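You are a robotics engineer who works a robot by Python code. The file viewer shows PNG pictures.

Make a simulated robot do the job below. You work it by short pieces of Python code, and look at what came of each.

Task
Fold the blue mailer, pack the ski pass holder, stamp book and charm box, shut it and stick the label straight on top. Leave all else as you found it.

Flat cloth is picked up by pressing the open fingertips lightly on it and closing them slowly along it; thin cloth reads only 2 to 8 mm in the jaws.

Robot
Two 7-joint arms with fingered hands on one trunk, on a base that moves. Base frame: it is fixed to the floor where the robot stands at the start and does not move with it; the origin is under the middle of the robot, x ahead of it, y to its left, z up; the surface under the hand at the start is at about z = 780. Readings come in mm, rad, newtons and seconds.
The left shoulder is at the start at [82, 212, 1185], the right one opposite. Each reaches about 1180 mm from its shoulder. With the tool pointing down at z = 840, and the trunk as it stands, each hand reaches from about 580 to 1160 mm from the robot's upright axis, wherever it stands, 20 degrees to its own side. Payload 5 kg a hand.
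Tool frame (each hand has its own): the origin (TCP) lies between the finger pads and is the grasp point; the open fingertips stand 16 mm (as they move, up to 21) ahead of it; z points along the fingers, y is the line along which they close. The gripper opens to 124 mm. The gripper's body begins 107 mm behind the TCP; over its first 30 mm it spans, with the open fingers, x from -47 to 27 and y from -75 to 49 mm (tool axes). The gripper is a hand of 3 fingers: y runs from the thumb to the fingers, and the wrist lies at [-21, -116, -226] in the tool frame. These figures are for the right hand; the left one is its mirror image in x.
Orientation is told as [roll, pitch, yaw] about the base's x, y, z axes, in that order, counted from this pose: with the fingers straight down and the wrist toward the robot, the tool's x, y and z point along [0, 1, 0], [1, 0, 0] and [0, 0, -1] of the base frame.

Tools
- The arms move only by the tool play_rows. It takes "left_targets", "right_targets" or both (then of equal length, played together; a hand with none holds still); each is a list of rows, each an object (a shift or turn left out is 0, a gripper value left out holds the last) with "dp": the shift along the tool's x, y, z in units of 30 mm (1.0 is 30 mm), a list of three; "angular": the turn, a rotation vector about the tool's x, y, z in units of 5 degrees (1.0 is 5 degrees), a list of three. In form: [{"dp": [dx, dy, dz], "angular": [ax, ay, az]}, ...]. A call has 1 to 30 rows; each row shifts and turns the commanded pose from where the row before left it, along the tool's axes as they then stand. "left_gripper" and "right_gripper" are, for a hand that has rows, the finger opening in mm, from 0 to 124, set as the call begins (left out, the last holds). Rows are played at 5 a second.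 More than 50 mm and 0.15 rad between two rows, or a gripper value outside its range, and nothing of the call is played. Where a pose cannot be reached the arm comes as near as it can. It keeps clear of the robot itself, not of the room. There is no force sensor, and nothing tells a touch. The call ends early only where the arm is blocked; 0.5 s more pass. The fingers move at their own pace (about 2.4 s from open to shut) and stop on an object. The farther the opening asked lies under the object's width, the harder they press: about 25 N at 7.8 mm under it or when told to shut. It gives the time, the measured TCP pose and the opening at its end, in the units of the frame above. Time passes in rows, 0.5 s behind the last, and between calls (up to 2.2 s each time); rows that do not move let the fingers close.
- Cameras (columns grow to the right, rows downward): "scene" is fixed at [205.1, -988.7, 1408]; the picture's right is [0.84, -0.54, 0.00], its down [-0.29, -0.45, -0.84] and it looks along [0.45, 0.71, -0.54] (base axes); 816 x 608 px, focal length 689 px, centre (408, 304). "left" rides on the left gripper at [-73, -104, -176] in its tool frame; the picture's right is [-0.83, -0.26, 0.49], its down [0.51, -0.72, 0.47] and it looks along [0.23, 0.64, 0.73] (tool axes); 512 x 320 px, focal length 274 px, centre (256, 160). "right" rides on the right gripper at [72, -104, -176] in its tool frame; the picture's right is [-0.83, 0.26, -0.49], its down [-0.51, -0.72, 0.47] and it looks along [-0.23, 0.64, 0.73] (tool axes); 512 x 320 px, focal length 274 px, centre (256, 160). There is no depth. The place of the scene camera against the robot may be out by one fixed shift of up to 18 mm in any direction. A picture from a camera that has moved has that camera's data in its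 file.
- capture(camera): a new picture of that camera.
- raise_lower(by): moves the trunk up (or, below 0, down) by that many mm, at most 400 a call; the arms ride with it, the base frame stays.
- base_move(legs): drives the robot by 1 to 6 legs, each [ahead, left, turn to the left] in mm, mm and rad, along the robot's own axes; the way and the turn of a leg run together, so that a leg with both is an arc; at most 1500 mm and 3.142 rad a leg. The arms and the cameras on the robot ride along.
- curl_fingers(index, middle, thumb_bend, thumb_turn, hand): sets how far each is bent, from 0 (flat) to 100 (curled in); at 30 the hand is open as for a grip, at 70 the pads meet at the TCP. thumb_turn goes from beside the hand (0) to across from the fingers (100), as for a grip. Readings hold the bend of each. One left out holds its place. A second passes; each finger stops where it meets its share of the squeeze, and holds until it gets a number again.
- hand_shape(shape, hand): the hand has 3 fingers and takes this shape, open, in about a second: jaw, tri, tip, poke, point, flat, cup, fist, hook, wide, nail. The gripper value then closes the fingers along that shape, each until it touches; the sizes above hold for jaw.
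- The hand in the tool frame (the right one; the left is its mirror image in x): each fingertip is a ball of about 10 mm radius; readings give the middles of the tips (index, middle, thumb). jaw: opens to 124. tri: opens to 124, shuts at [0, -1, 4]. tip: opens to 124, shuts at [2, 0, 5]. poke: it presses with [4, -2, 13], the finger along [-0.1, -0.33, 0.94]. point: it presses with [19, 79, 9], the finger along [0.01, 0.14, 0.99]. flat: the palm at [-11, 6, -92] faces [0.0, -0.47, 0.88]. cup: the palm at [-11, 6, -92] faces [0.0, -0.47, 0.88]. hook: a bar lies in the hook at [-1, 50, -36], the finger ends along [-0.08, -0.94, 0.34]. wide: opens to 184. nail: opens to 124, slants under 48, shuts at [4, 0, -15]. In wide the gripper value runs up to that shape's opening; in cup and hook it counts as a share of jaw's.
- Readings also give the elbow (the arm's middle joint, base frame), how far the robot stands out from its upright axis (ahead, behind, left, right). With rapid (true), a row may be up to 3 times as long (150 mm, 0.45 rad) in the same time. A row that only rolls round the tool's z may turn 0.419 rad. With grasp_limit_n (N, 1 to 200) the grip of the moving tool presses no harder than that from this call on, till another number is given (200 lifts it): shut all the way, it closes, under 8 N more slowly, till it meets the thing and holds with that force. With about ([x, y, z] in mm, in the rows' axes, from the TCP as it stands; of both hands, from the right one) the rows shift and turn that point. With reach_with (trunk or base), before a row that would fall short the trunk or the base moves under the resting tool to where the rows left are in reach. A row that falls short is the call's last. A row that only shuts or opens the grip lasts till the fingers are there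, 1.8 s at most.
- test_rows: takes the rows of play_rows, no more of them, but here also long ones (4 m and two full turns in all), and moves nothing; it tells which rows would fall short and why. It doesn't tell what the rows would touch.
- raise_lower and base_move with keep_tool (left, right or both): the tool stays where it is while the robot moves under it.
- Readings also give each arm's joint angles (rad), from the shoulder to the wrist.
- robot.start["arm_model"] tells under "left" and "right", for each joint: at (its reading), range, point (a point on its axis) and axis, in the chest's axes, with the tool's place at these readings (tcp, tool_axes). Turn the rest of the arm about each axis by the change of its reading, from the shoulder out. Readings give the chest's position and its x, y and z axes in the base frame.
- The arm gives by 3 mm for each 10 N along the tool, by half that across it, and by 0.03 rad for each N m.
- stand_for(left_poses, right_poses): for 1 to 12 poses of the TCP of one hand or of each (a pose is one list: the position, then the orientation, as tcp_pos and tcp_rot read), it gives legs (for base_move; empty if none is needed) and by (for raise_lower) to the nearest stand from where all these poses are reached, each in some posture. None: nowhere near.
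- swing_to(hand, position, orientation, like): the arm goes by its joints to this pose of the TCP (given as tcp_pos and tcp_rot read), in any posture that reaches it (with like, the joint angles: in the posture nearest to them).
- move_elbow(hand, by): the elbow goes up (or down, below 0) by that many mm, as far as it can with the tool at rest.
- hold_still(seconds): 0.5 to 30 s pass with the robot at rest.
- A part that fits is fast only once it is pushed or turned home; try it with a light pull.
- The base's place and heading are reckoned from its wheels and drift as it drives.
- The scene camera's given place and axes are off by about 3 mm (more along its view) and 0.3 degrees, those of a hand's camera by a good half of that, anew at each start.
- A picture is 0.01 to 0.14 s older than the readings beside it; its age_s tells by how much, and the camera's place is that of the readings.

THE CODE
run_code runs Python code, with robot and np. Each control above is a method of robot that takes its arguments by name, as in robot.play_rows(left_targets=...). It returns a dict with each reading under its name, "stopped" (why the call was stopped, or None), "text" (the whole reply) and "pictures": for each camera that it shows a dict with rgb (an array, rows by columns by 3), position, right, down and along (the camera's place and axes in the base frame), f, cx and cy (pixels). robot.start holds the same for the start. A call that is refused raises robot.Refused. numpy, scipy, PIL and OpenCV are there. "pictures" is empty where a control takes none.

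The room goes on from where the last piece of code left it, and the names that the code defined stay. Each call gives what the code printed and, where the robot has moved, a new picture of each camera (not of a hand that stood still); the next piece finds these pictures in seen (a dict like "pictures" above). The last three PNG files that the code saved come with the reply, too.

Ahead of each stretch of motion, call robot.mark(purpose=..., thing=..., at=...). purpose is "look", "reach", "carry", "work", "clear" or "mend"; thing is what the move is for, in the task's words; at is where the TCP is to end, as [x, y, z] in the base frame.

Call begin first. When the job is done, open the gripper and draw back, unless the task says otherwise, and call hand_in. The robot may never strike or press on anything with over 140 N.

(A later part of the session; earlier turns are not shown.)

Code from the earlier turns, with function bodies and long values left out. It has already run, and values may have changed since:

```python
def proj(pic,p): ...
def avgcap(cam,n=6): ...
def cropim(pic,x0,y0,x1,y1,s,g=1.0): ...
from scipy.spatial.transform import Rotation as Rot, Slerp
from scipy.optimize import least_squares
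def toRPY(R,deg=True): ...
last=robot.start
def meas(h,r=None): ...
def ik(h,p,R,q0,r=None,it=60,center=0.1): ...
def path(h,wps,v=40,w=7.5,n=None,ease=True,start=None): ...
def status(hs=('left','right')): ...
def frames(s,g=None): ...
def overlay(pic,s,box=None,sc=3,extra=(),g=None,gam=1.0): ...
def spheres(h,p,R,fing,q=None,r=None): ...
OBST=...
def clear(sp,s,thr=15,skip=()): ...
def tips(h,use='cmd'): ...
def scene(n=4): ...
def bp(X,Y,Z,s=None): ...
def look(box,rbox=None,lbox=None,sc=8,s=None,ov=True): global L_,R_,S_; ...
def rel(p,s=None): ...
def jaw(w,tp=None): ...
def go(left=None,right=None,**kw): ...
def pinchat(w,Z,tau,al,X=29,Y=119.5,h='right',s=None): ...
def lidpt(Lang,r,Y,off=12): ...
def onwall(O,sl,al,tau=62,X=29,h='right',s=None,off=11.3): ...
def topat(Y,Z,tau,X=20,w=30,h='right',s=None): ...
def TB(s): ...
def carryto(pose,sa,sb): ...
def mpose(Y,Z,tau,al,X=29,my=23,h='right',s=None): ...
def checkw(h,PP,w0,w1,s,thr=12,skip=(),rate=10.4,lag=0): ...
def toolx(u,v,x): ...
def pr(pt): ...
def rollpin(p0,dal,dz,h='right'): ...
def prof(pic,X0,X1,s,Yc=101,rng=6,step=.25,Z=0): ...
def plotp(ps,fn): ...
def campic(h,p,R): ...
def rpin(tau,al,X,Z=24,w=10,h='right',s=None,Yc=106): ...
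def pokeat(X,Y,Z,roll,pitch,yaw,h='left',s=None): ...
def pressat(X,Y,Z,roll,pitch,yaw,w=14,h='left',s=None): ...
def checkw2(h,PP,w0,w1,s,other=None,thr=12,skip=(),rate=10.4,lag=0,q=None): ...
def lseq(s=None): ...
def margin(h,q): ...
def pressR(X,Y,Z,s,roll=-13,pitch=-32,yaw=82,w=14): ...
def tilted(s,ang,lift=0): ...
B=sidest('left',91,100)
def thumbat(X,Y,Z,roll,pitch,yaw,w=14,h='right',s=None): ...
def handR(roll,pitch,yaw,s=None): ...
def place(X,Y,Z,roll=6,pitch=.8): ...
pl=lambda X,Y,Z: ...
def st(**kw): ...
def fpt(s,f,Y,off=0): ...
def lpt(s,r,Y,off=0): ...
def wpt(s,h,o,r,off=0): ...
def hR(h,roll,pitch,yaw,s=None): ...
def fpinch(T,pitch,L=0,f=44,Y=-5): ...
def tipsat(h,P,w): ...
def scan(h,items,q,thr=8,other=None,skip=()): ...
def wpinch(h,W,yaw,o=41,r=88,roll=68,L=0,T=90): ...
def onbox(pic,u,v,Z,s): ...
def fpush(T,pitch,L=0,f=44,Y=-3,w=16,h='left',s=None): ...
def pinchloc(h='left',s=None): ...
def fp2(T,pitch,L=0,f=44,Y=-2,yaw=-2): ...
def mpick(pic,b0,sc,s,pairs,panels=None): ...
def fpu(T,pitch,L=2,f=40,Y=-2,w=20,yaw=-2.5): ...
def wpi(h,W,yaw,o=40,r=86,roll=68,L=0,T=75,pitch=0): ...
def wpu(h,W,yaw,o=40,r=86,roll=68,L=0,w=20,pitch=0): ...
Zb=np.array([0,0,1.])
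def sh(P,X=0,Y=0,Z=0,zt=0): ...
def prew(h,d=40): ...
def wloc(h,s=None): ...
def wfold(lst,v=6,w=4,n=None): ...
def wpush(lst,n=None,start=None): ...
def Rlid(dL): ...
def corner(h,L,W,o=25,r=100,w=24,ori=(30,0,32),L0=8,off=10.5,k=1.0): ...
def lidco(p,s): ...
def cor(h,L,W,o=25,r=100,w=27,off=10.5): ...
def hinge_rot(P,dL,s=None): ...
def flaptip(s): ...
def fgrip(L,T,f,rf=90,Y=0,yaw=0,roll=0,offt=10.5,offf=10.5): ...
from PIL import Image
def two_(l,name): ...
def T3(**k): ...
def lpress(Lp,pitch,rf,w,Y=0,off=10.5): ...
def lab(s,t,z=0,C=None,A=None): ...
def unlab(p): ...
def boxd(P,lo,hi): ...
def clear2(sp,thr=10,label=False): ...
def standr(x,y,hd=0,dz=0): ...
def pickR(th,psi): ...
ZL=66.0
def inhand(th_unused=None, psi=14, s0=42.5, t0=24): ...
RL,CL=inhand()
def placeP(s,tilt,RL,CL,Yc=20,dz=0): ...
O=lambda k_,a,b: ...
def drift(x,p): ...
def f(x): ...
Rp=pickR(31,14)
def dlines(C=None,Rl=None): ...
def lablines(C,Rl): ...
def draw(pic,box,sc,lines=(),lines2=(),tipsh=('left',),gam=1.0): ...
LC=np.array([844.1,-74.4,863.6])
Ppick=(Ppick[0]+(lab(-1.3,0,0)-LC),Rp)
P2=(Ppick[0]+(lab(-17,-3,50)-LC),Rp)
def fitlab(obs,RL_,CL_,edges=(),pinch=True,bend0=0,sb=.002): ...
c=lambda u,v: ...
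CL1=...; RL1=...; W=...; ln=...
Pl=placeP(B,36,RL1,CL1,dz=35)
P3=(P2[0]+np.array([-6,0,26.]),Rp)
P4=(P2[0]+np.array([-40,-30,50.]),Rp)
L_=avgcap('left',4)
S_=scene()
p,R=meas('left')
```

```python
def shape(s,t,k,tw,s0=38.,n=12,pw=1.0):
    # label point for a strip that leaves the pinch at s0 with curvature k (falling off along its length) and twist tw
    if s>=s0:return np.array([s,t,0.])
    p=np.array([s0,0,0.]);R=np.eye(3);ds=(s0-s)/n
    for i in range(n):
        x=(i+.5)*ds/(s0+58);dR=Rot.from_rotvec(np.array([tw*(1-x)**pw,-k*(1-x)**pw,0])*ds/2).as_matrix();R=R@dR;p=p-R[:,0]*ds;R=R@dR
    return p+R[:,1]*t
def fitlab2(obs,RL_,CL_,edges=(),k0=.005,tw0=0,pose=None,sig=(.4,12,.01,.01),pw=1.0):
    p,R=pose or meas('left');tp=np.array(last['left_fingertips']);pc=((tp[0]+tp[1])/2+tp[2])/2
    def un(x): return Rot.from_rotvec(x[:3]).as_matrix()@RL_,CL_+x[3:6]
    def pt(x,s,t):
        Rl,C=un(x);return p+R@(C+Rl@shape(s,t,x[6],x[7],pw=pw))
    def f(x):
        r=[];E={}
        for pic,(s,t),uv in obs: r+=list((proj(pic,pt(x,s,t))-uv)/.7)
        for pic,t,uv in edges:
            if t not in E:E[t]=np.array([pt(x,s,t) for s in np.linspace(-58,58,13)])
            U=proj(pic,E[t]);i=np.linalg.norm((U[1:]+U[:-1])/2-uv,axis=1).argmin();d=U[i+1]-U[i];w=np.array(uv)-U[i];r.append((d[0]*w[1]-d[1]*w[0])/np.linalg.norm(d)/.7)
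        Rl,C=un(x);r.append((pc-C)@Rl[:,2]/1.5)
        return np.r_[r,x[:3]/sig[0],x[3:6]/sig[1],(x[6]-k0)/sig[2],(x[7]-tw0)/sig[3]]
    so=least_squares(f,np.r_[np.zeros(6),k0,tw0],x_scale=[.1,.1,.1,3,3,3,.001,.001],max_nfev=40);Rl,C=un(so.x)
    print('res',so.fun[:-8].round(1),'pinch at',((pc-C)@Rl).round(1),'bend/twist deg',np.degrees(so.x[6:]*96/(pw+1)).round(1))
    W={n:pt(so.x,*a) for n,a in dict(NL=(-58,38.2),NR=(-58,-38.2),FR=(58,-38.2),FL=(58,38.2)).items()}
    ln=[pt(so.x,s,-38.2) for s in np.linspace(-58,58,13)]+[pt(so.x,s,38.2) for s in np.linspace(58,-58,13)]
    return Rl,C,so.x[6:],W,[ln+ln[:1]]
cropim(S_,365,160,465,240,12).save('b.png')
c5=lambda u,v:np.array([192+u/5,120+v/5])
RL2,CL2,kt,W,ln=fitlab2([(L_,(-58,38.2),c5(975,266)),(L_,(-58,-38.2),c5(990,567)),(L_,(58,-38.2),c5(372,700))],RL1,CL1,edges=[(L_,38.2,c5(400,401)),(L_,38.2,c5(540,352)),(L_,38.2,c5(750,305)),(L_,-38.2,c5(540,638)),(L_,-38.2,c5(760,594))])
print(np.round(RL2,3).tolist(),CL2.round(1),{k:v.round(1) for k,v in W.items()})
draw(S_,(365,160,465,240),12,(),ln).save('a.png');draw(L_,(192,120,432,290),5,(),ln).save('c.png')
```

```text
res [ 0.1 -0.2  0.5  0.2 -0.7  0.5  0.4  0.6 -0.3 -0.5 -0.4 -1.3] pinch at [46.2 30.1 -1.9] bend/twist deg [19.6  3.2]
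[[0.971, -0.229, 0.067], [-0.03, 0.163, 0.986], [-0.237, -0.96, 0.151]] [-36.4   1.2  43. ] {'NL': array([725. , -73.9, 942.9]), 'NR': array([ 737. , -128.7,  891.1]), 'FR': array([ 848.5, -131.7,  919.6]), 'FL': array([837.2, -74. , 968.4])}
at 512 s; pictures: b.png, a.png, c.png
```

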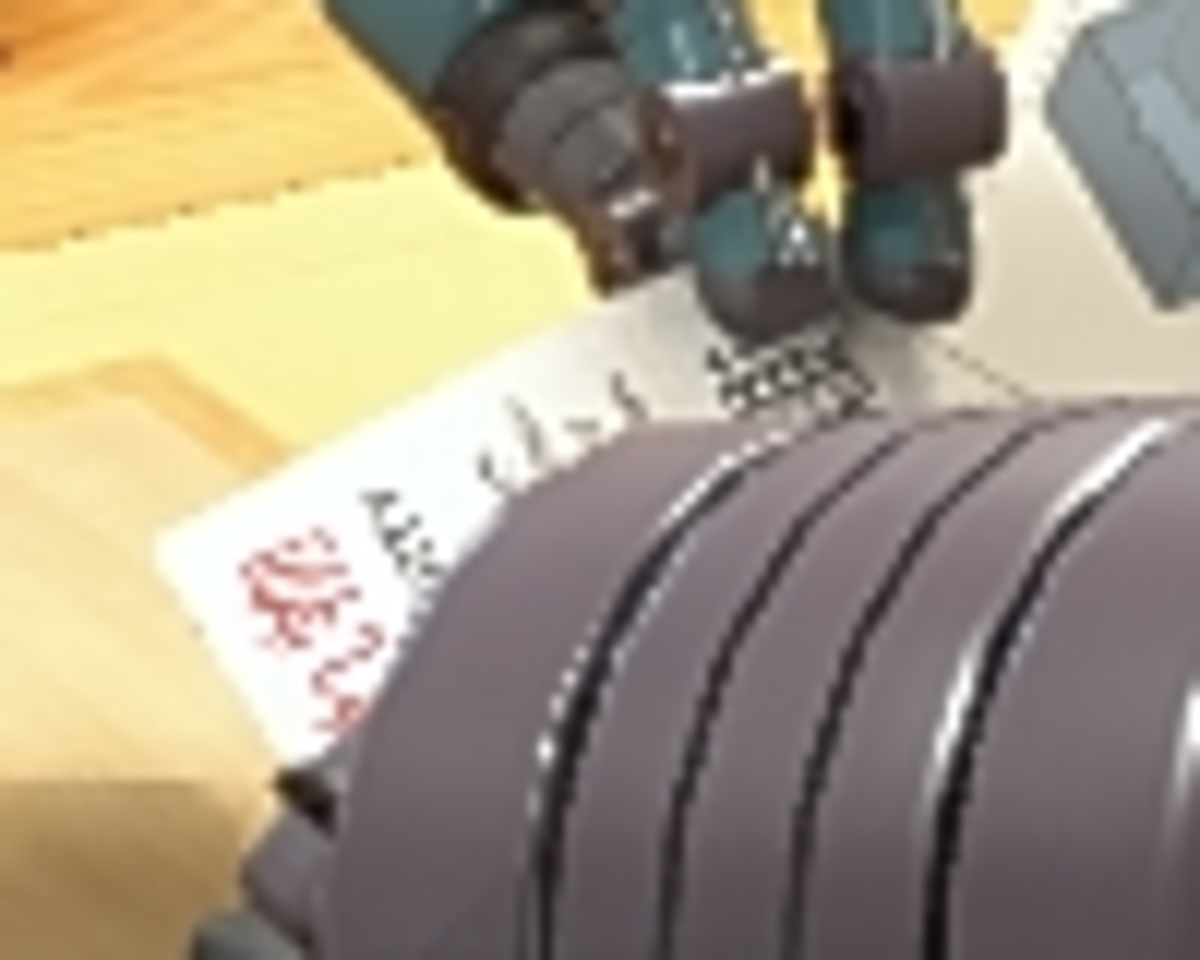

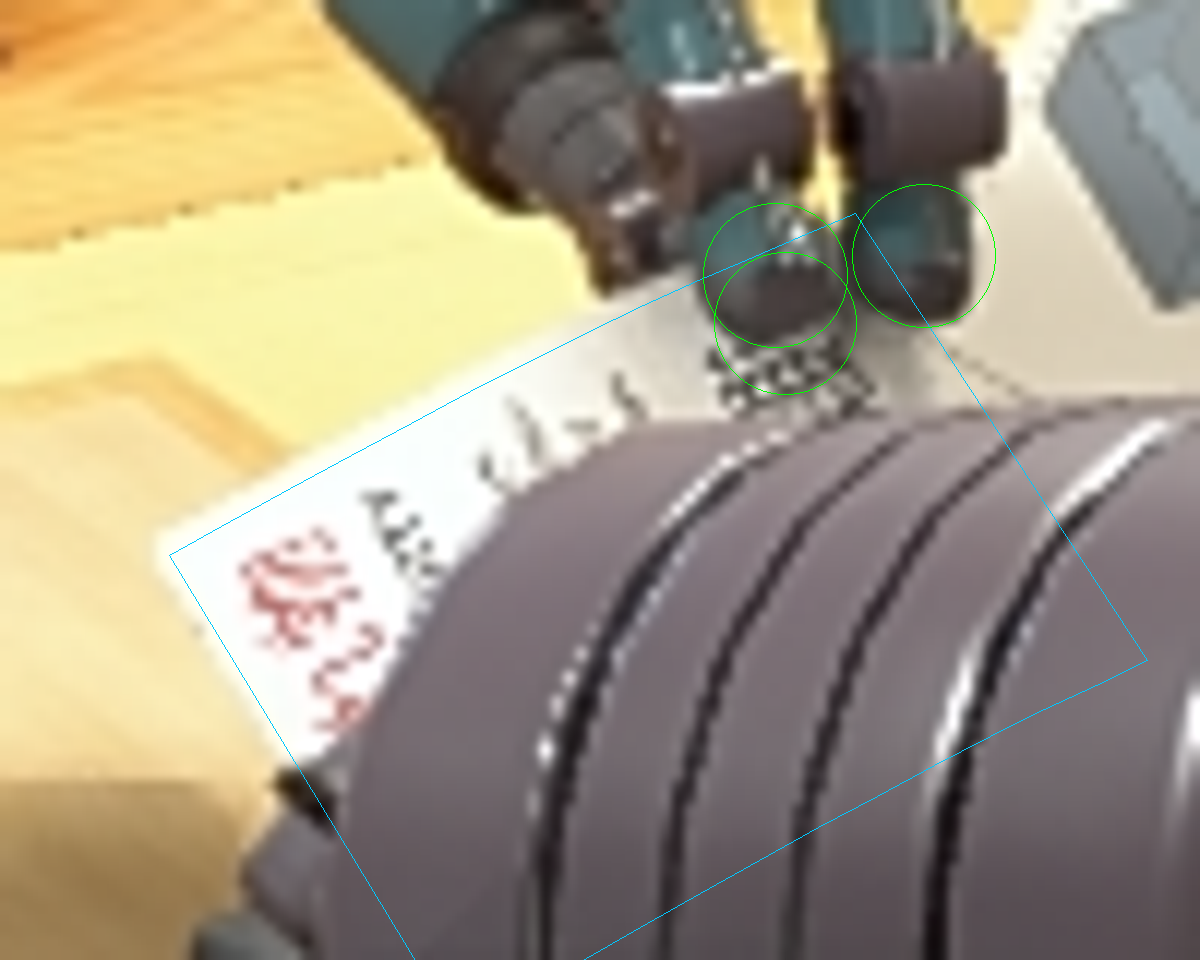

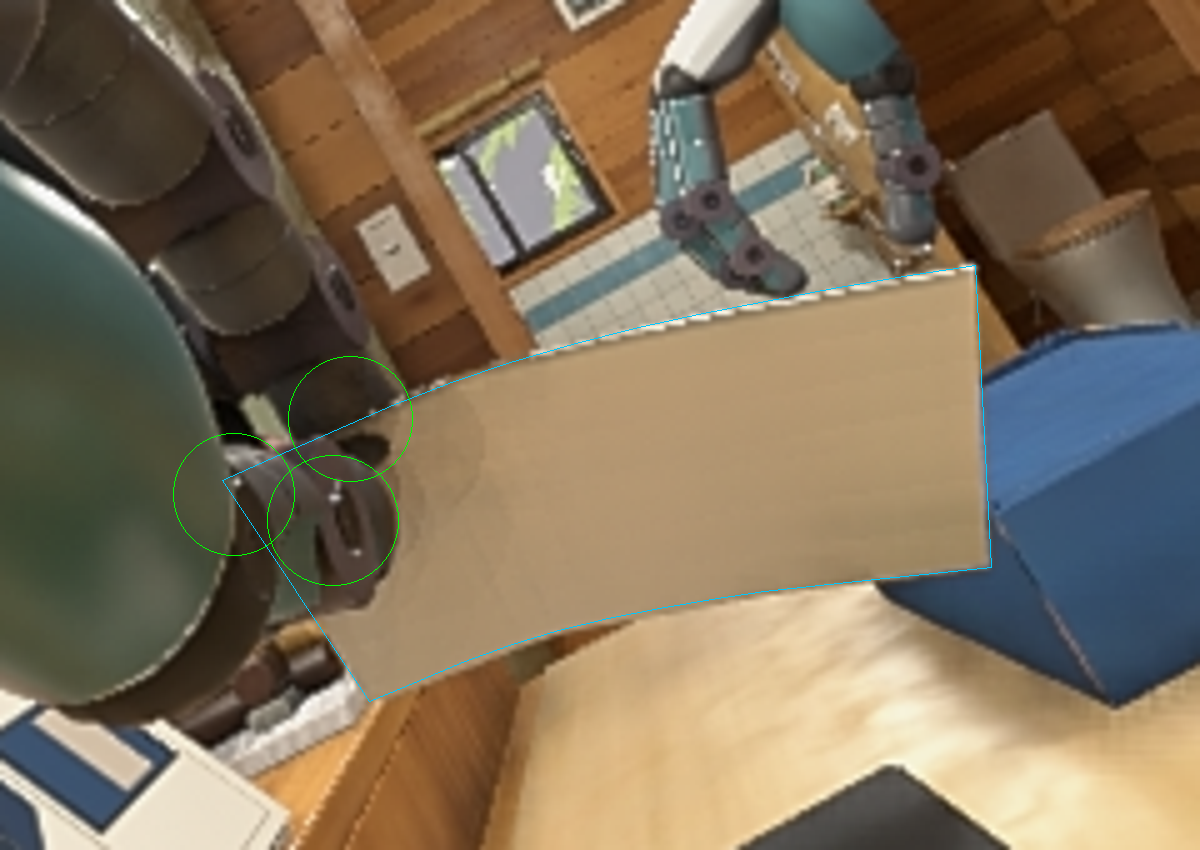

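```python
def Rb_(s): 
    F=frames(s)['base'];return np.c_[F[1],F[2],F[3]]
def Jshape(rho,h0,Lf=96.):
    # strip of length Lf, slope rho at the pinch, free end on the lid; returns its length along the lid, flat length, end slope
    x=np.linspace(0,1,200);r=np.radians(rho);l=h0/np.sin(r*x**2).mean()
    if l<=Lf:return l*np.cos(r*x**2).mean()+Lf-l,Lf-l,0.
    a=np.linspace(0,1.6,800);hh=np.array([Lf*np.sin(e+(r-e)*x**2).mean() for e in a]);e=a[np.abs(hh-h0).argmin()]
    return Lf*np.cos(e+(r-e)*x**2).mean(),0.,np.degrees(e)
def layP(s,rho,h0,RL_,CL_,Xend=58,Yc=20,ext=None,dyaw=0,tilt=0):
    Rb=Rot.from_euler('z',dyaw,degrees=True).as_matrix()@Rb_(s);a=np.radians(rho)
    u=-Rb[:,0]*np.cos(a)+Zb*np.sin(a);v=-Rb[:,1];Rw=Rot.from_rotvec(-Rb[:,0]*np.radians(tilt)).as_matrix()@np.c_[u,v,np.cross(u,v)]
    e=Jshape(rho,h0)[0] if ext is None else ext
    c=bp(Xend,Yc,ZL+h0,s)-Rb[:,0]*e-Rw[:,0]*38
    R=Rw@RL_.T;return (c-R@CL_,R)
for rho,h0 in [(55,80),(62,60),(70,45),(70,36),(80,36)]:print(rho,h0,np.round(Jshape(rho,h0),1))
qL=np.array(last['left_joint angles']);qR=np.array(last['right_joint angles'])
def lay_check(s,rho,h0,q,show=True):
    P=layP(s,rho,h0,RL2,CL2);q,e=ik('left',*P,q,it=150,center=.05);sp=spheres('left',*P,jaw(0),q)
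    print('   ',rho,h0,P[0].round(0),round(e,1),q.round(2),clear2(sp,25),clear(sp,s,12,skip=tuple(OBST)));return q,sp
for dyaw,dx,dy in [(0,0,-130),(30,-20,-50),(45,0,-20),(60,0,0),(80,0,0)]:
    s=st(yaw=B['yaw']+dyaw,x=B['x']+dx,y=B['y']+dy);print(dyaw,dx,dy)
    q,sp=lay_check(s,55,80,qL);q,sp=lay_check(s,72,38,q)
```

```text
55 80 [53.1  0.  57.1]
62 60 [73.   0.  28.1]
70 45 [79.4  0.   9.5]
70 36 [82.3  0.   0.8]
80 36 [80.1  7.1  0. ]
0 0 -130
    55 80 [ 649. -547.  937.] 0.0 [ 1.6  0.2 -1.2  1.  -0.3  1.3  0.4] {('cam', 'mat'): 18.9} {}
    72 38 [ 676. -545.  897.] 0.0 [ 1.7  0.1 -1.3  0.9 -0.4  1.3  0.2] {('cam', 'mat'): 13.8, ('cam', 'table'): 21.6} {}
30 -20 -50
    55 80 [ 622. -468.  937.] 0.0 [ 1.4  0.5 -1.1  1.7 -0.3  0.5  0.3] {('cam', 'mat'): 18.9} {}
    72 38 [ 644. -452.  897.] 0.0 [ 1.4  0.5 -1.1  1.7 -0.7  0.5  0.4] {('cam', 'mat'): 13.8, ('cam', 'table'): 21.6} {}
45 0 -20
    55 80 [ 639. -440.  937.] 0.0 [ 1.2  0.5 -1.   1.8 -0.2  0.2  0.1] {('cam', 'mat'): 18.9, ('forearm', 'mat'): 11.5, ('forearm', 'table'): 19.3} {}
    72 38 [ 656. -419.  897.] 0.0 [ 1.4  0.6 -1.3  1.8 -0.4  0.1  0.2] {('cam', 'mat'): 13.8, ('cam', 'table'): 21.6} {}
60 0 0
    55 80 [ 637. -422.  937.] 0.0 [ 1.1  0.5 -0.9  2.  -0.4 -0.1  0. ] {('cam', 'mat'): 18.9, ('forearm', 'mat'): -15.0, ('forearm', 'table'): -13.7} {}
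    72 38 [ 648. -397.  897.] 0.0 [ 1.3  0.6 -1.2  2.  -0.2 -0.2 -0.1] {('cam', 'mat'): 13.8, ('cam', 'table'): 21.6} {}
80 0 0
    55 80 [ 634. -426.  937.] 0.0 [ 1.   0.3 -1.   2.  -0.8 -0.6  0.2] {('cam', 'mat'): 18.9, ('forearm', 'mat'): -4.6, ('forearm', 'table'): -7.0} {}
    72 38 [ 636. -399.  897.] 0.0 [ 1.1  0.5 -1.1  2.1 -0.5 -0.7 -0.1] {('cam', 'mat'): 13.8, ('forearm', 'mat'): -16.1, ('cam', 'table'): 21.6, ('forearm', 'table'): -17.0} {}
at 512 s; pictures: none, as the robot has not moved
```

```python
s_new=st(yaw=B['yaw']+20,x=B['x']-25,y=B['y']-80)
q,sp=lay_check(s_new,55,80,qL);q,sp=lay_check(s_new,72,38,q)
Pg=(bp(0,25,47),handR(0,-1,0));Pg0=(bp(0,28,100),handR(0,-1,0))
PR=path('right',[sh(Pg0,Y=20,Z=25),Pg0],n=10)+path('right',[Pg],n=4,start=Pg0)
checkw2('right',PR,41,156,B,thr=9)
robot.mark(purpose='reach',thing='shut blue mailer',at=[float(x) for x in Pg[0]])
r=go(right=PR[:10],rg=156,grasp_limit_n=8)
print([rel(t) for t in tips('right','meas')])
look((360,240,620,500),(0,0,512,320))
```

```text
55 80 [ 620. -497.  937.] 0.0 [ 1.4  0.4 -1.1  1.5 -0.4  0.7  0.4] {('cam', 'mat'): 18.9} {}
    72 38 [ 644. -486.  897.] 0.0 [ 1.4  0.4 -1.1  1.5 -0.7  0.8  0.4] {('cam', 'mat'): 13.8, ('cam', 'table'): 21.6} {}
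13 [ 649.6 -455.4  834.7] 156 0.0 {('thumb', 'F'): 7.7, ('index', 'B'): 5.5, ('index', 'L'): 5.8, ('thumb', 'L'): 8.8, ('thumb', 'T'): 8.2} 
right tcp [ 650.1 -458.7  886.1] rpy [-0.2 -1.   6.1] | off cmd [ 0.2 -0.3 -1.6] [-0.2  0.  -0.1] | open 156.0 wide [24.0, 23.0, 0.0, 100.0]
   tips [[9.4, 87.4, -5.7], [-15.0, 88.2, -3.8], [-0.4, -88.0, -7.0]] -> [[735.9, -440.0, 893.2], [739.3, -464.2, 891.5], [562.5, -468.5, 891.6]] q [1.3, 0.787, -0.682, 1.986, 0.846, -1.384, 0.438] elbow [169.8, -692.9, 947.3]
[array([-87.4,  19.1, 105.5]), array([-88.2,  43.5, 103.7]), array([ 88. ,  28.6, 103.9])]
at 516 s; pictures: scene, right, a.png, b.png
```

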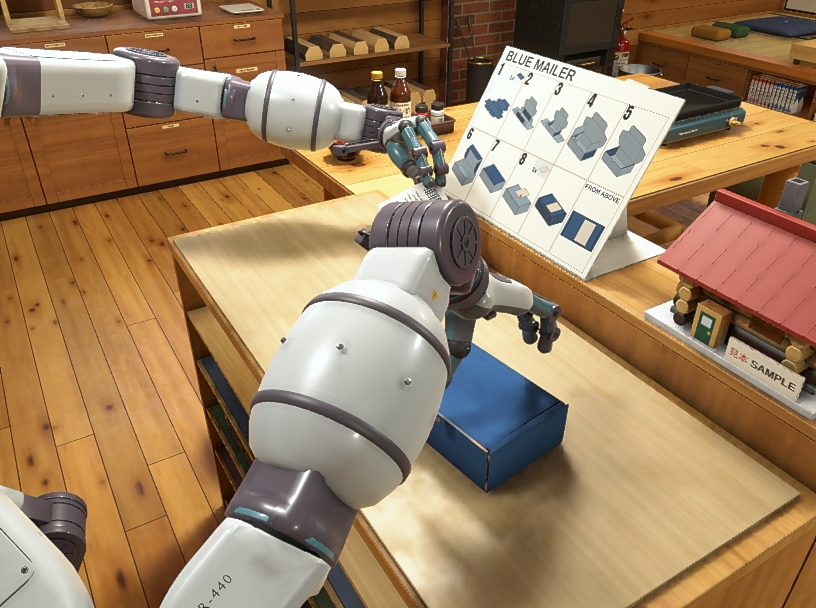

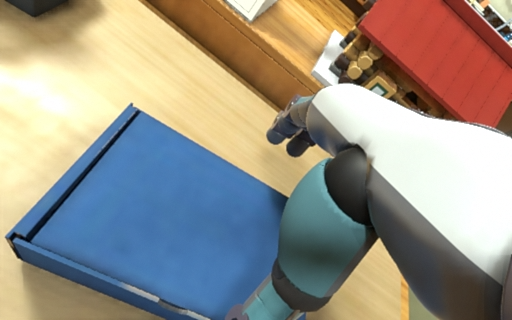

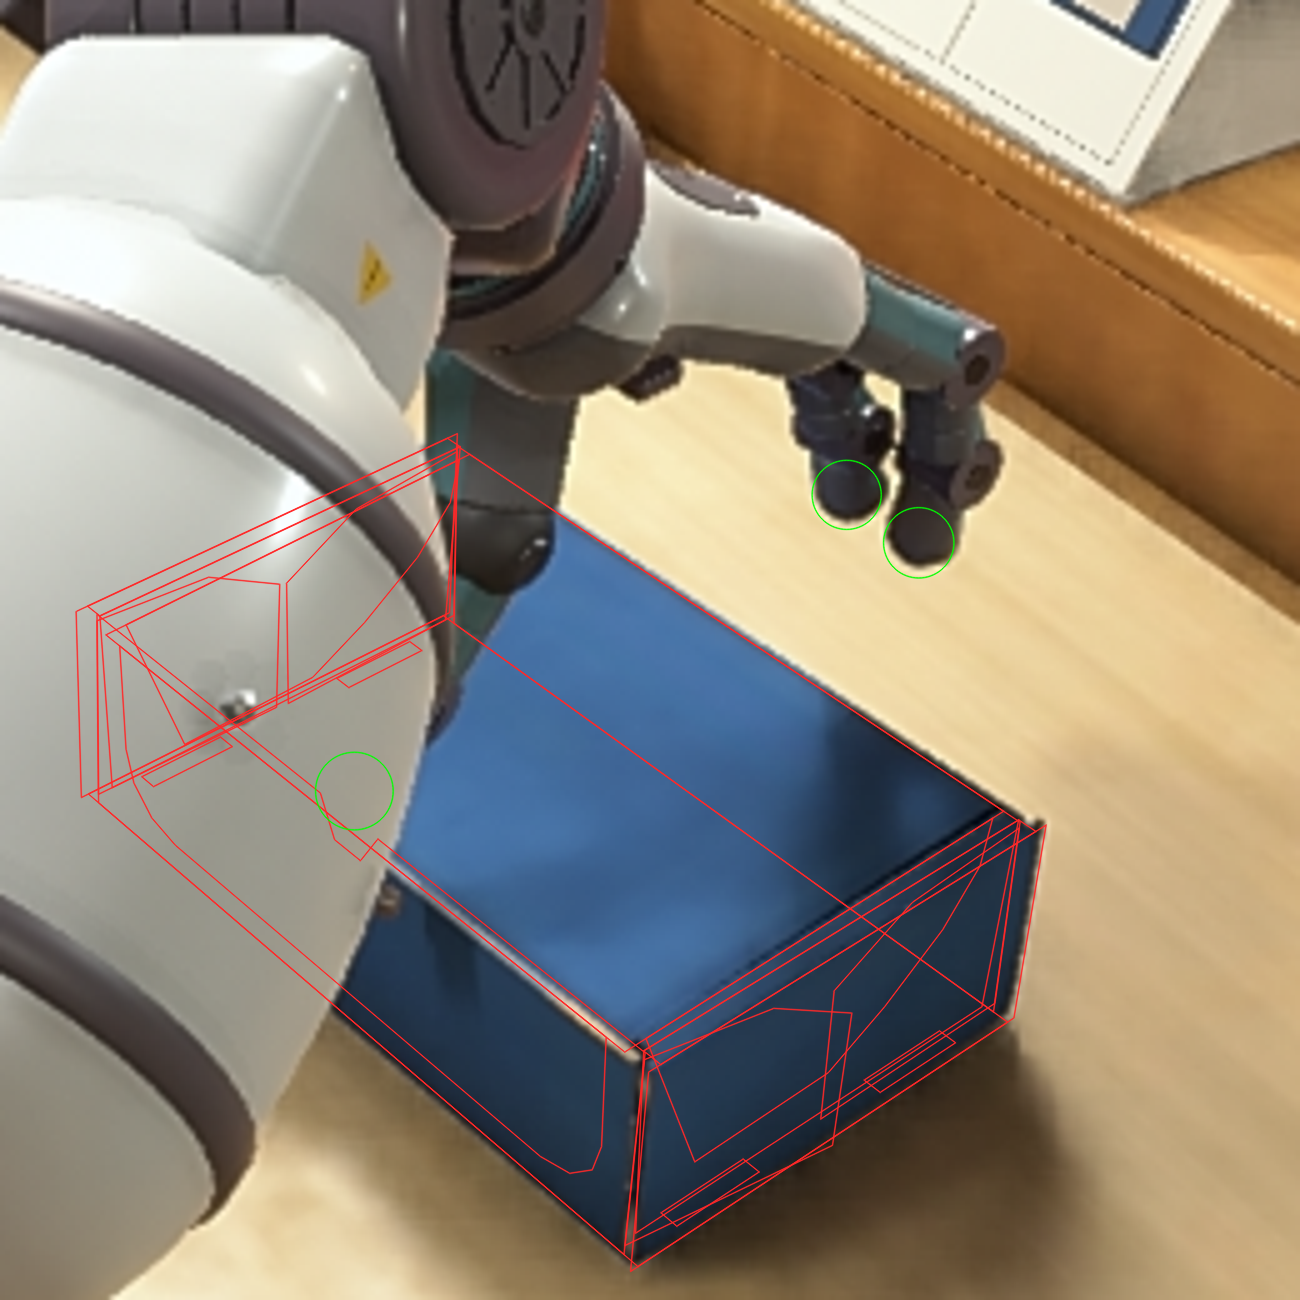

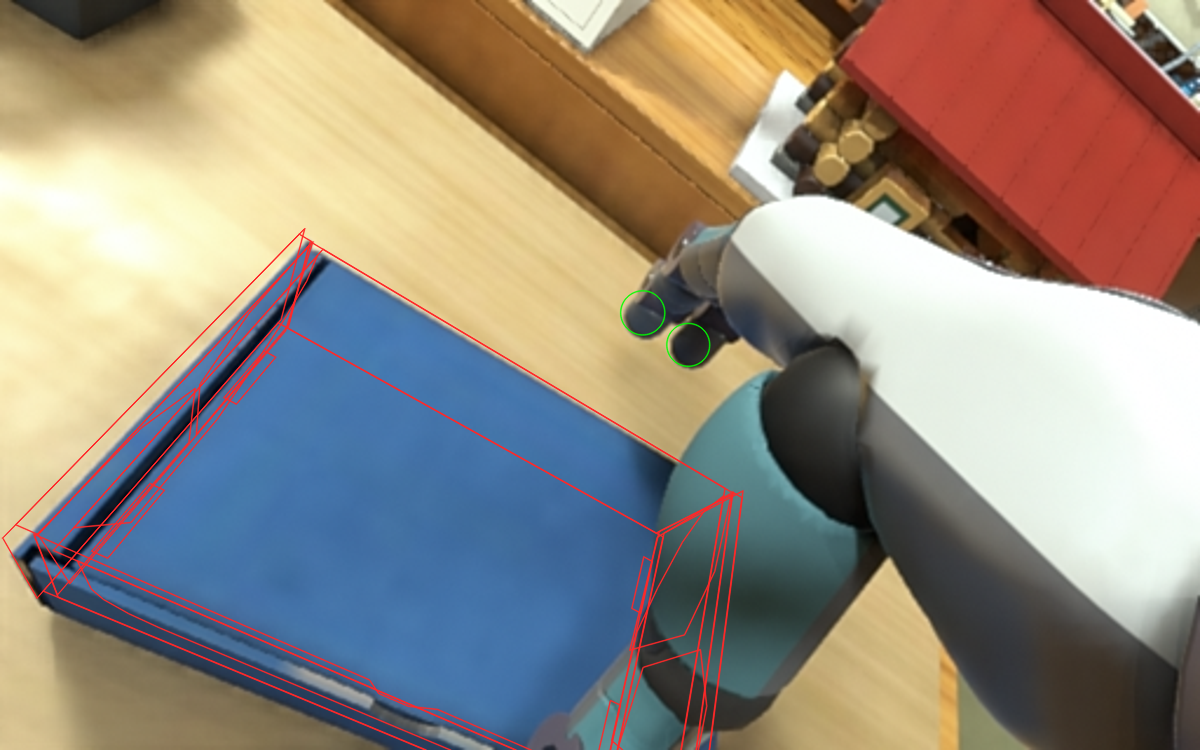

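```python
import inspect
print(B,ZL,s_new if 's_new' in globals() else None)
status()
print(Pg0,Pg,len(PR))
print(RL2,CL2)
```

```text
{'x': 646.88594485468, 'y': -430.52844715782504, 'z': 787.7446038178722, 'yaw': -173.78073995585913, 'F': 90.90543776487381, 'B': 91.57279794142299, 'L': 89.727202058577, 'T': 91.0, 'FE+': np.float64(83.05065767961152), 'FE-': np.float64(89.95748478860084), 'BE+': np.float64(90.62153188582342), 'BE-': 90, 'W+': 89.0, 'W-': 89.0, 'O+': np.float64(90.01947547774424), 'O-': 90, 'R+': 90.0, 'R-': 90, 'I+': 90.0, 'I-': 90, 'rx': 0, 'ry': 0} 66.0 {'x': 621.88594485468, 'y': -510.52844715782504, 'z': 787.7446038178722, 'yaw': -153.78073995585913, 'F': 90.90543776487381, 'B': 91.57279794142299, 'L': 89.727202058577, 'T': 91.0, 'FE+': np.float64(83.05065767961152), 'FE-': np.float64(89.95748478860084), 'BE+': np.float64(90.62153188582342), 'BE-': 90, 'W+': 89.0, 'W-': 89.0, 'O+': np.float64(90.01947547774424), 'O-': 90, 'R+': 90.0, 'R-': 90, 'I+': 90.0, 'I-': 90, 'rx': 0, 'ry': 0}
left tcp [825.4 -76.4 959.8] rpy [ -0.2 -58.7 -96. ] | off cmd [-2.2  0.4 -1.4] [0.3 0.1 0.3] | open 2.8 wide [70.0, 70.0, 72.0, 100.0]
   tips [[-8.1, 11.1, 3.9], [15.5, 9.8, 4.4], [0.0, -5.4, 2.1]] -> [[816.4, -84.6, 967.3], [839.9, -86.9, 965.9], [825.5, -75.4, 954.1]] q [1.707, 0.96, -1.375, 1.272, 0.03, 1.133, 1.302] elbow [492.1, 377.3, 1072.7]
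right tcp [ 650.1 -458.7  886.1] rpy [-0.2 -1.   6.1] | off cmd [ 0.2 -0.3 -1.6] [-0.2  0.  -0.1] | open 156.0 wide [24.0, 23.0, 0.0, 100.0]
   tips [[9.4, 87.4, -5.7], [-15.0, 88.2, -3.8], [-0.4, -88.0, -7.0]] -> [[735.9, -440.0, 893.2], [739.3, -464.2, 891.5], [562.5, -468.5, 891.6]] q [1.3, 0.787, -0.682, 1.986, 0.846, -1.384, 0.438] elbow [169.8, -692.9, 947.3]
(array([ 649.9, -458.4,  887.7]), array([[-0.1,  1. ,  0. ],
       [ 1. ,  0.1,  0. ],
       [ 0. ,  0. , -1. ]])) (array([ 649.6, -455.4,  834.7]), array([[-0.1,  1. ,  0. ],
       [ 1. ,  0.1,  0. ],
       [ 0. ,  0. , -1. ]])) 14
[[ 1.  -0.2  0.1]
 [-0.   0.2  1. ]
 [-0.2 -1.   0.2]] [-36.4   1.2  43. ]
at 516 s; pictures: none, as the robot has not moved
```

```python
S_=scene();Image.fromarray(S_['rgb']).resize((1224,912)).save('a.png')
R_=avgcap('right',3);overlay(R_,B,(0,0,512,320),2.3,[]).save('b.png')
L_=avgcap('left',3);Image.fromarray(L_['rgb'].astype('uint8')).resize((1024,640)).save('c.png')
```

```text
at 516 s; pictures: a.png, b.png, c.png
```

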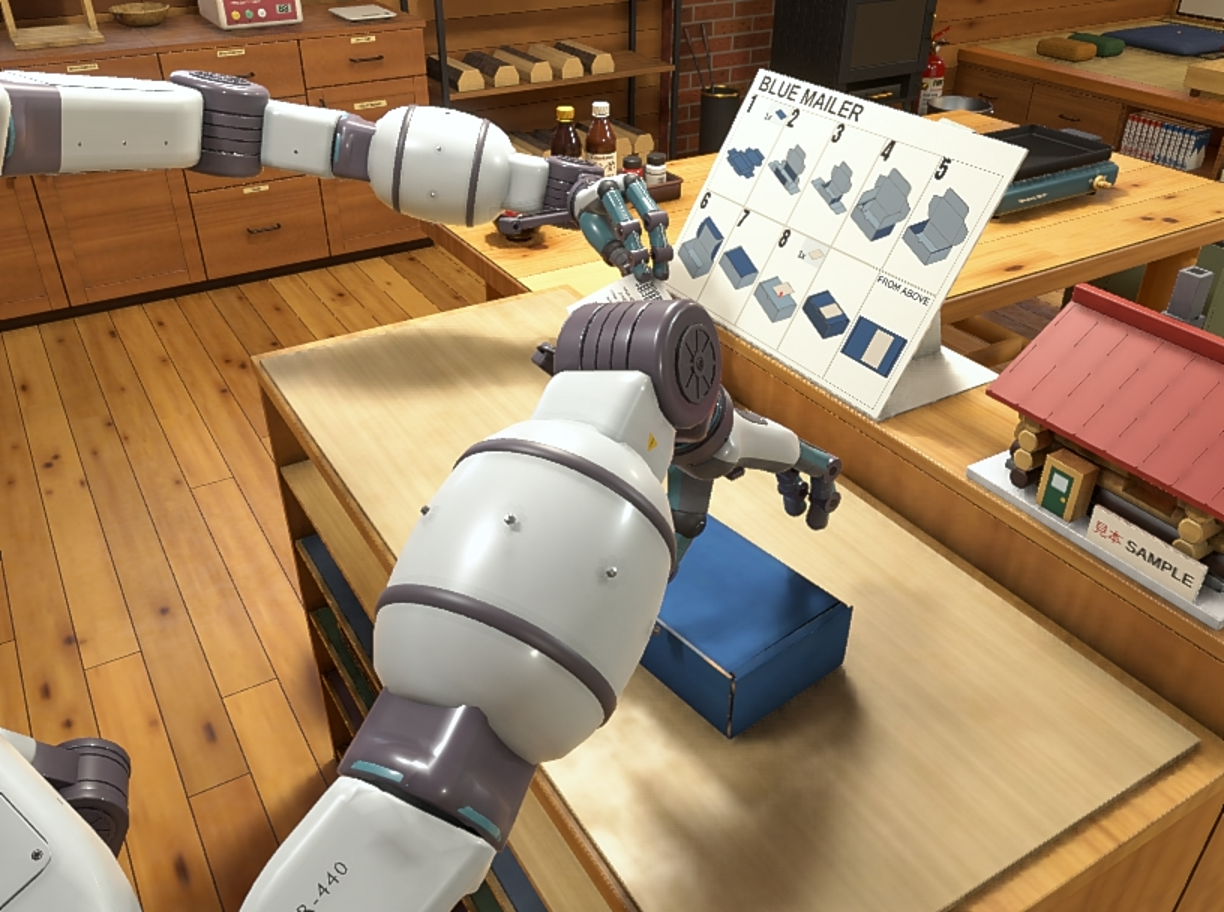

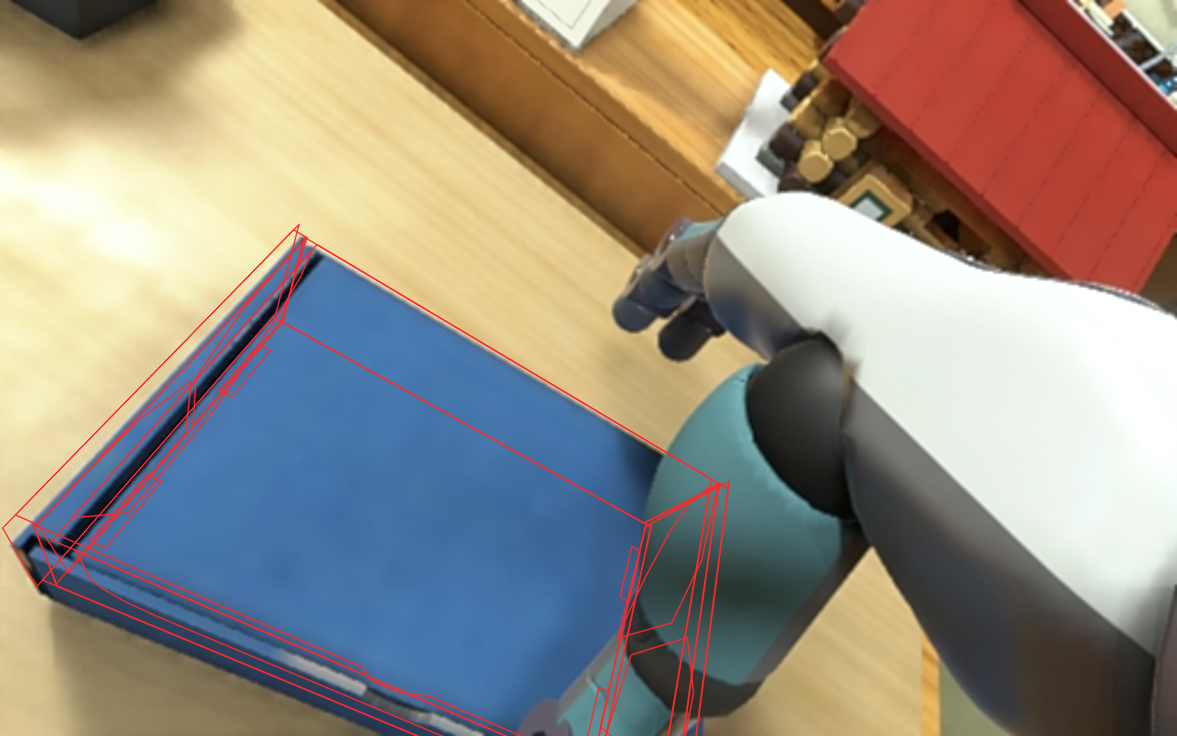

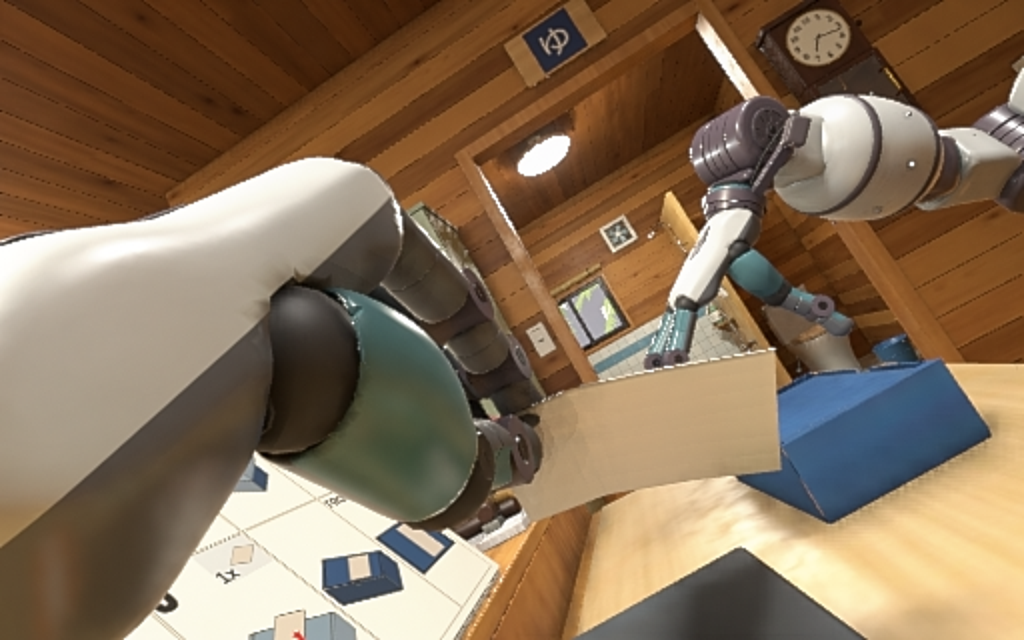

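```python
robot.mark(purpose="reach",thing="blue mailer",at=[float(x) for x in Pg[0]])
r=go(right=PR[10:],quiet=True)
r=go(right=[Pg]*3,rg=0,grasp_limit_n=8,quiet=True)
status(['right']);print([rel(t).round(1) for t in tips('right','meas')])
look((380,280,640,520),(0,40,420,320))
```

```text
right tcp [ 649.5 -458.   834.3] rpy [-0.1 -1.   6.2] | off cmd [-0.1 -2.6 -0.4] [-0.1  0.   0. ] | open 137.4 wide [30.0, 31.0, 0.0, 100.0]
   tips [[9.6, 75.3, 2.1], [-15.5, 69.5, 5.5], [-1.0, -83.2, -5.6]] -> [[723.3, -440.3, 833.5], [720.4, -465.8, 830.0], [566.8, -468.0, 838.5]] q [1.234, 0.791, -0.714, 1.965, 0.791, -1.299, 0.436] elbow [156.0, -685.9, 930.7]
[array([-74.9,  18. ,  45.7]), array([-69.2,  43.1,  42.3]), array([83.7, 28.6, 50.7])]
at 519 s; pictures: scene, right, a.png, b.png
```

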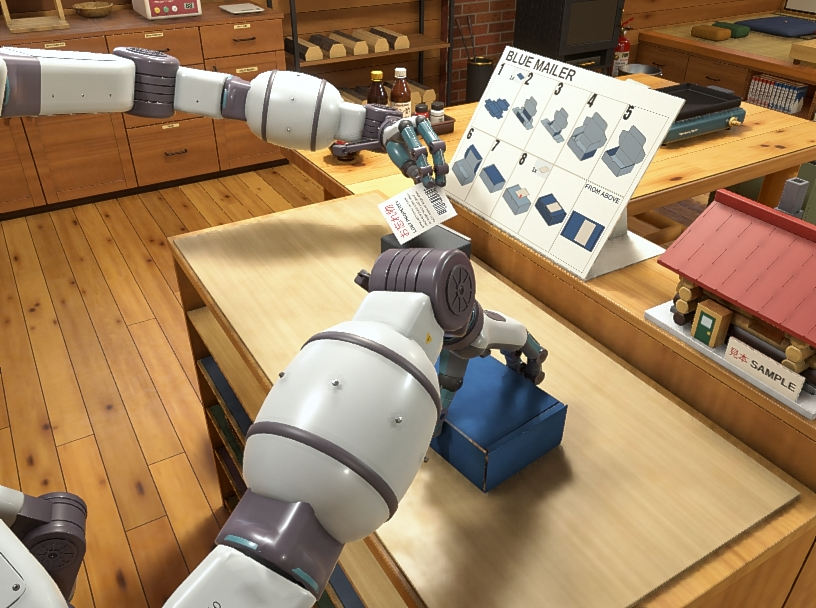

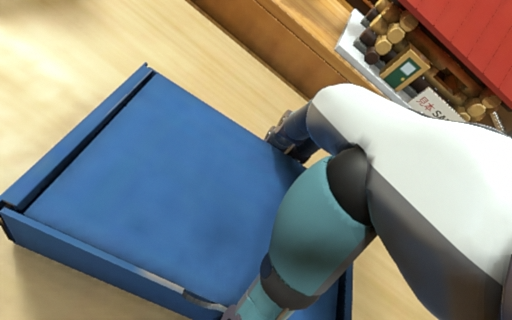

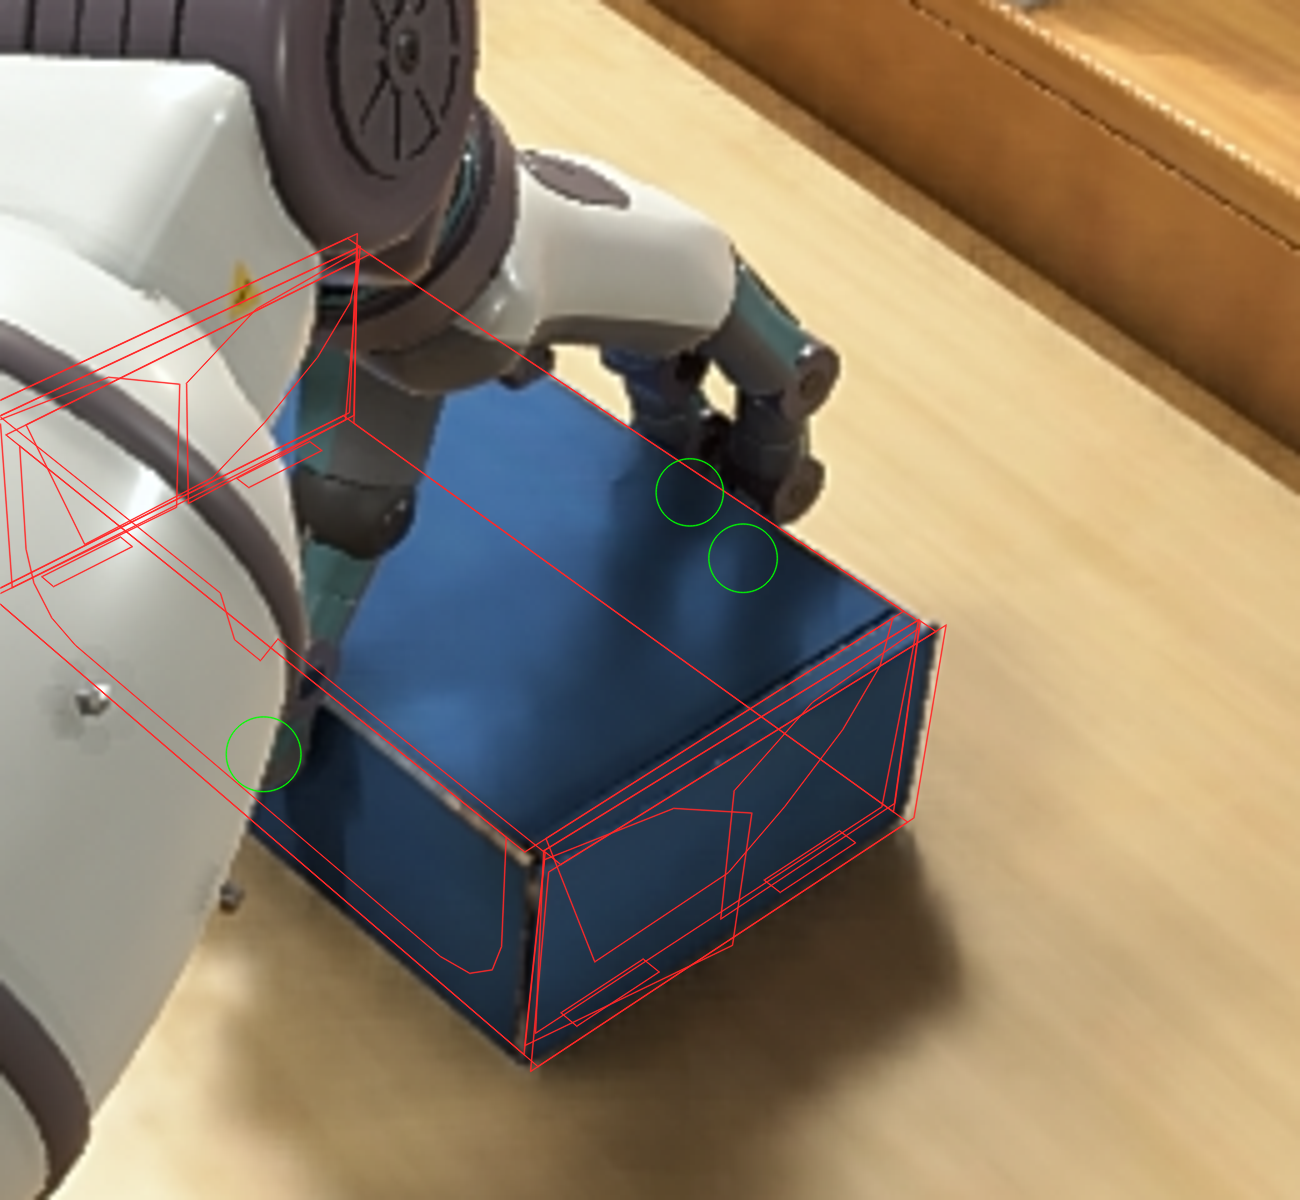

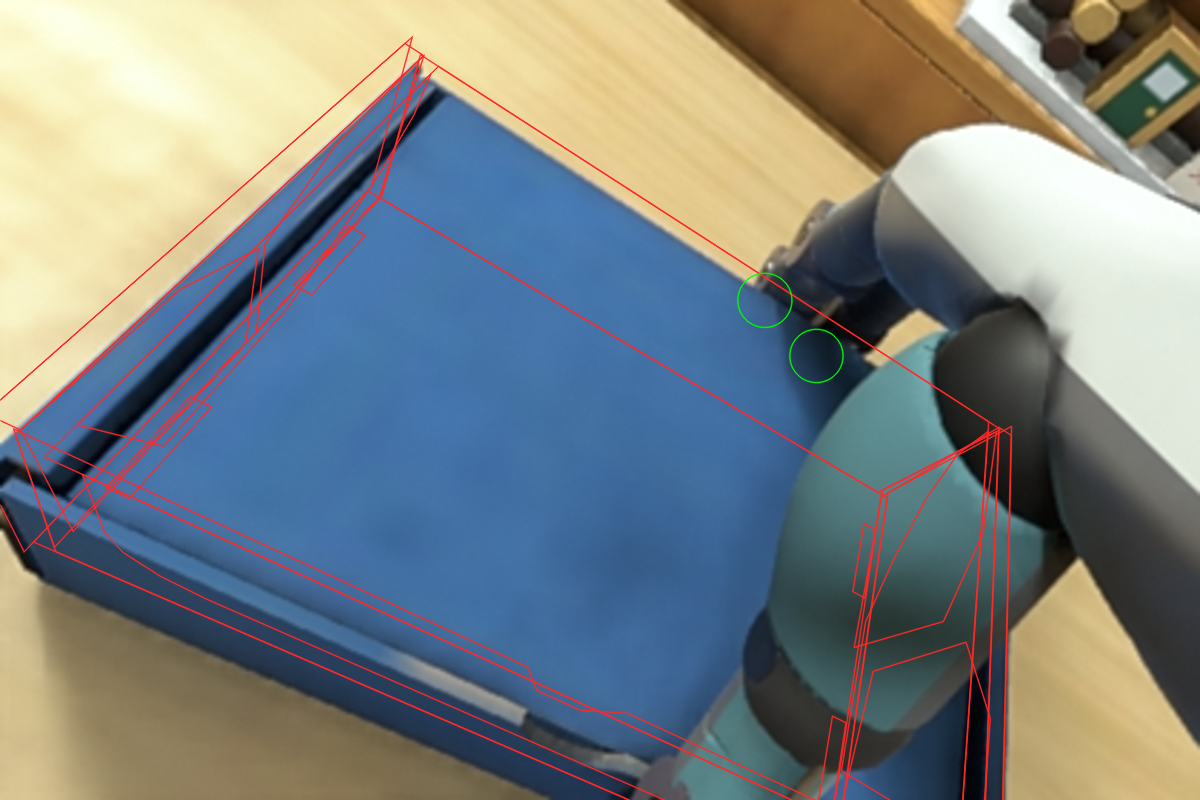

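```python
def moveP(P,s0,s1,t=1.):
    dR=Rot.from_euler('z',(s1['yaw']-s0['yaw'])*t,degrees=True).as_matrix();c0=np.array([s0['x'],s0['y'],0]);c1=c0+t*(np.array([s1['x'],s1['y'],0])-c0)
    return (c1+dR@(P[0]-c0),dR@P[1])
wps=[moveP(Pg,B,s_new,t) for t in np.linspace(0.1,1,10)]
wps=[(p+[0,0,.8],R) for p,R in wps]
PP=[Pg]+path('right',wps,v=14,w=3.2)
q=np.array(last['right_joint angles'])
for i,(p,R) in enumerate(PP):
    q,e=ik('right',p,R,q,center=.02,it=25);sp=spheres('right',p,R,jaw(135),q);print(i,p.round(0),round(e,1),clear2(sp,25))
robot.mark(purpose="carry",thing="blue mailer",at=[float(x) for x in PP[-1][0]])
r=go(right=PP,quiet=True)
status(['right'])
B_old=dict(B);B=dict(s_new)
print([rel(t).round(1) for t in tips('right','meas')])
look((400,320,660,560),(0,40,420,320))
```

```text
0 [ 650. -455.  835.] 0.0 {}
1 [ 648. -462.  835.] 0.0 {}
2 [ 646. -473.  836.] 0.0 {}
3 [ 644. -484.  836.] 0.0 {}
4 [ 641. -495.  836.] 0.0 {}
5 [ 639. -506.  836.] 0.0 {}
6 [ 636. -517.  836.] 0.0 {}
7 [ 634. -528.  836.] 0.0 {}
8 [ 633. -533.  836.] 0.0 {}
right tcp [ 632.4 -533.1  835.2] rpy [-0.2 -1.4 26. ] | off cmd [-0.5 -0.1 -0.3] [ 0.  -0.4 -0.2] | open 134.6 wide [30.0, 32.0, 0.0, 97.0]
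   tips [[9.4, 74.5, 2.2], [-16.3, 69.0, 4.5], [0.0, -84.6, -4.6]] -> [[695.3, -492.0, 834.8], [701.6, -517.5, 832.4], [556.3, -570.2, 837.8]] q [1.229, 0.92, -0.66, 1.833, 1.197, -1.15, -0.115] elbow [113.9, -721.6, 967.4]
[array([-74. ,  15.8,  47. ]), array([-68.5,  41.5,  44.7]), array([85.2, 24.6, 50. ])]
at 521 s; pictures: scene, right, a.png, b.png
```

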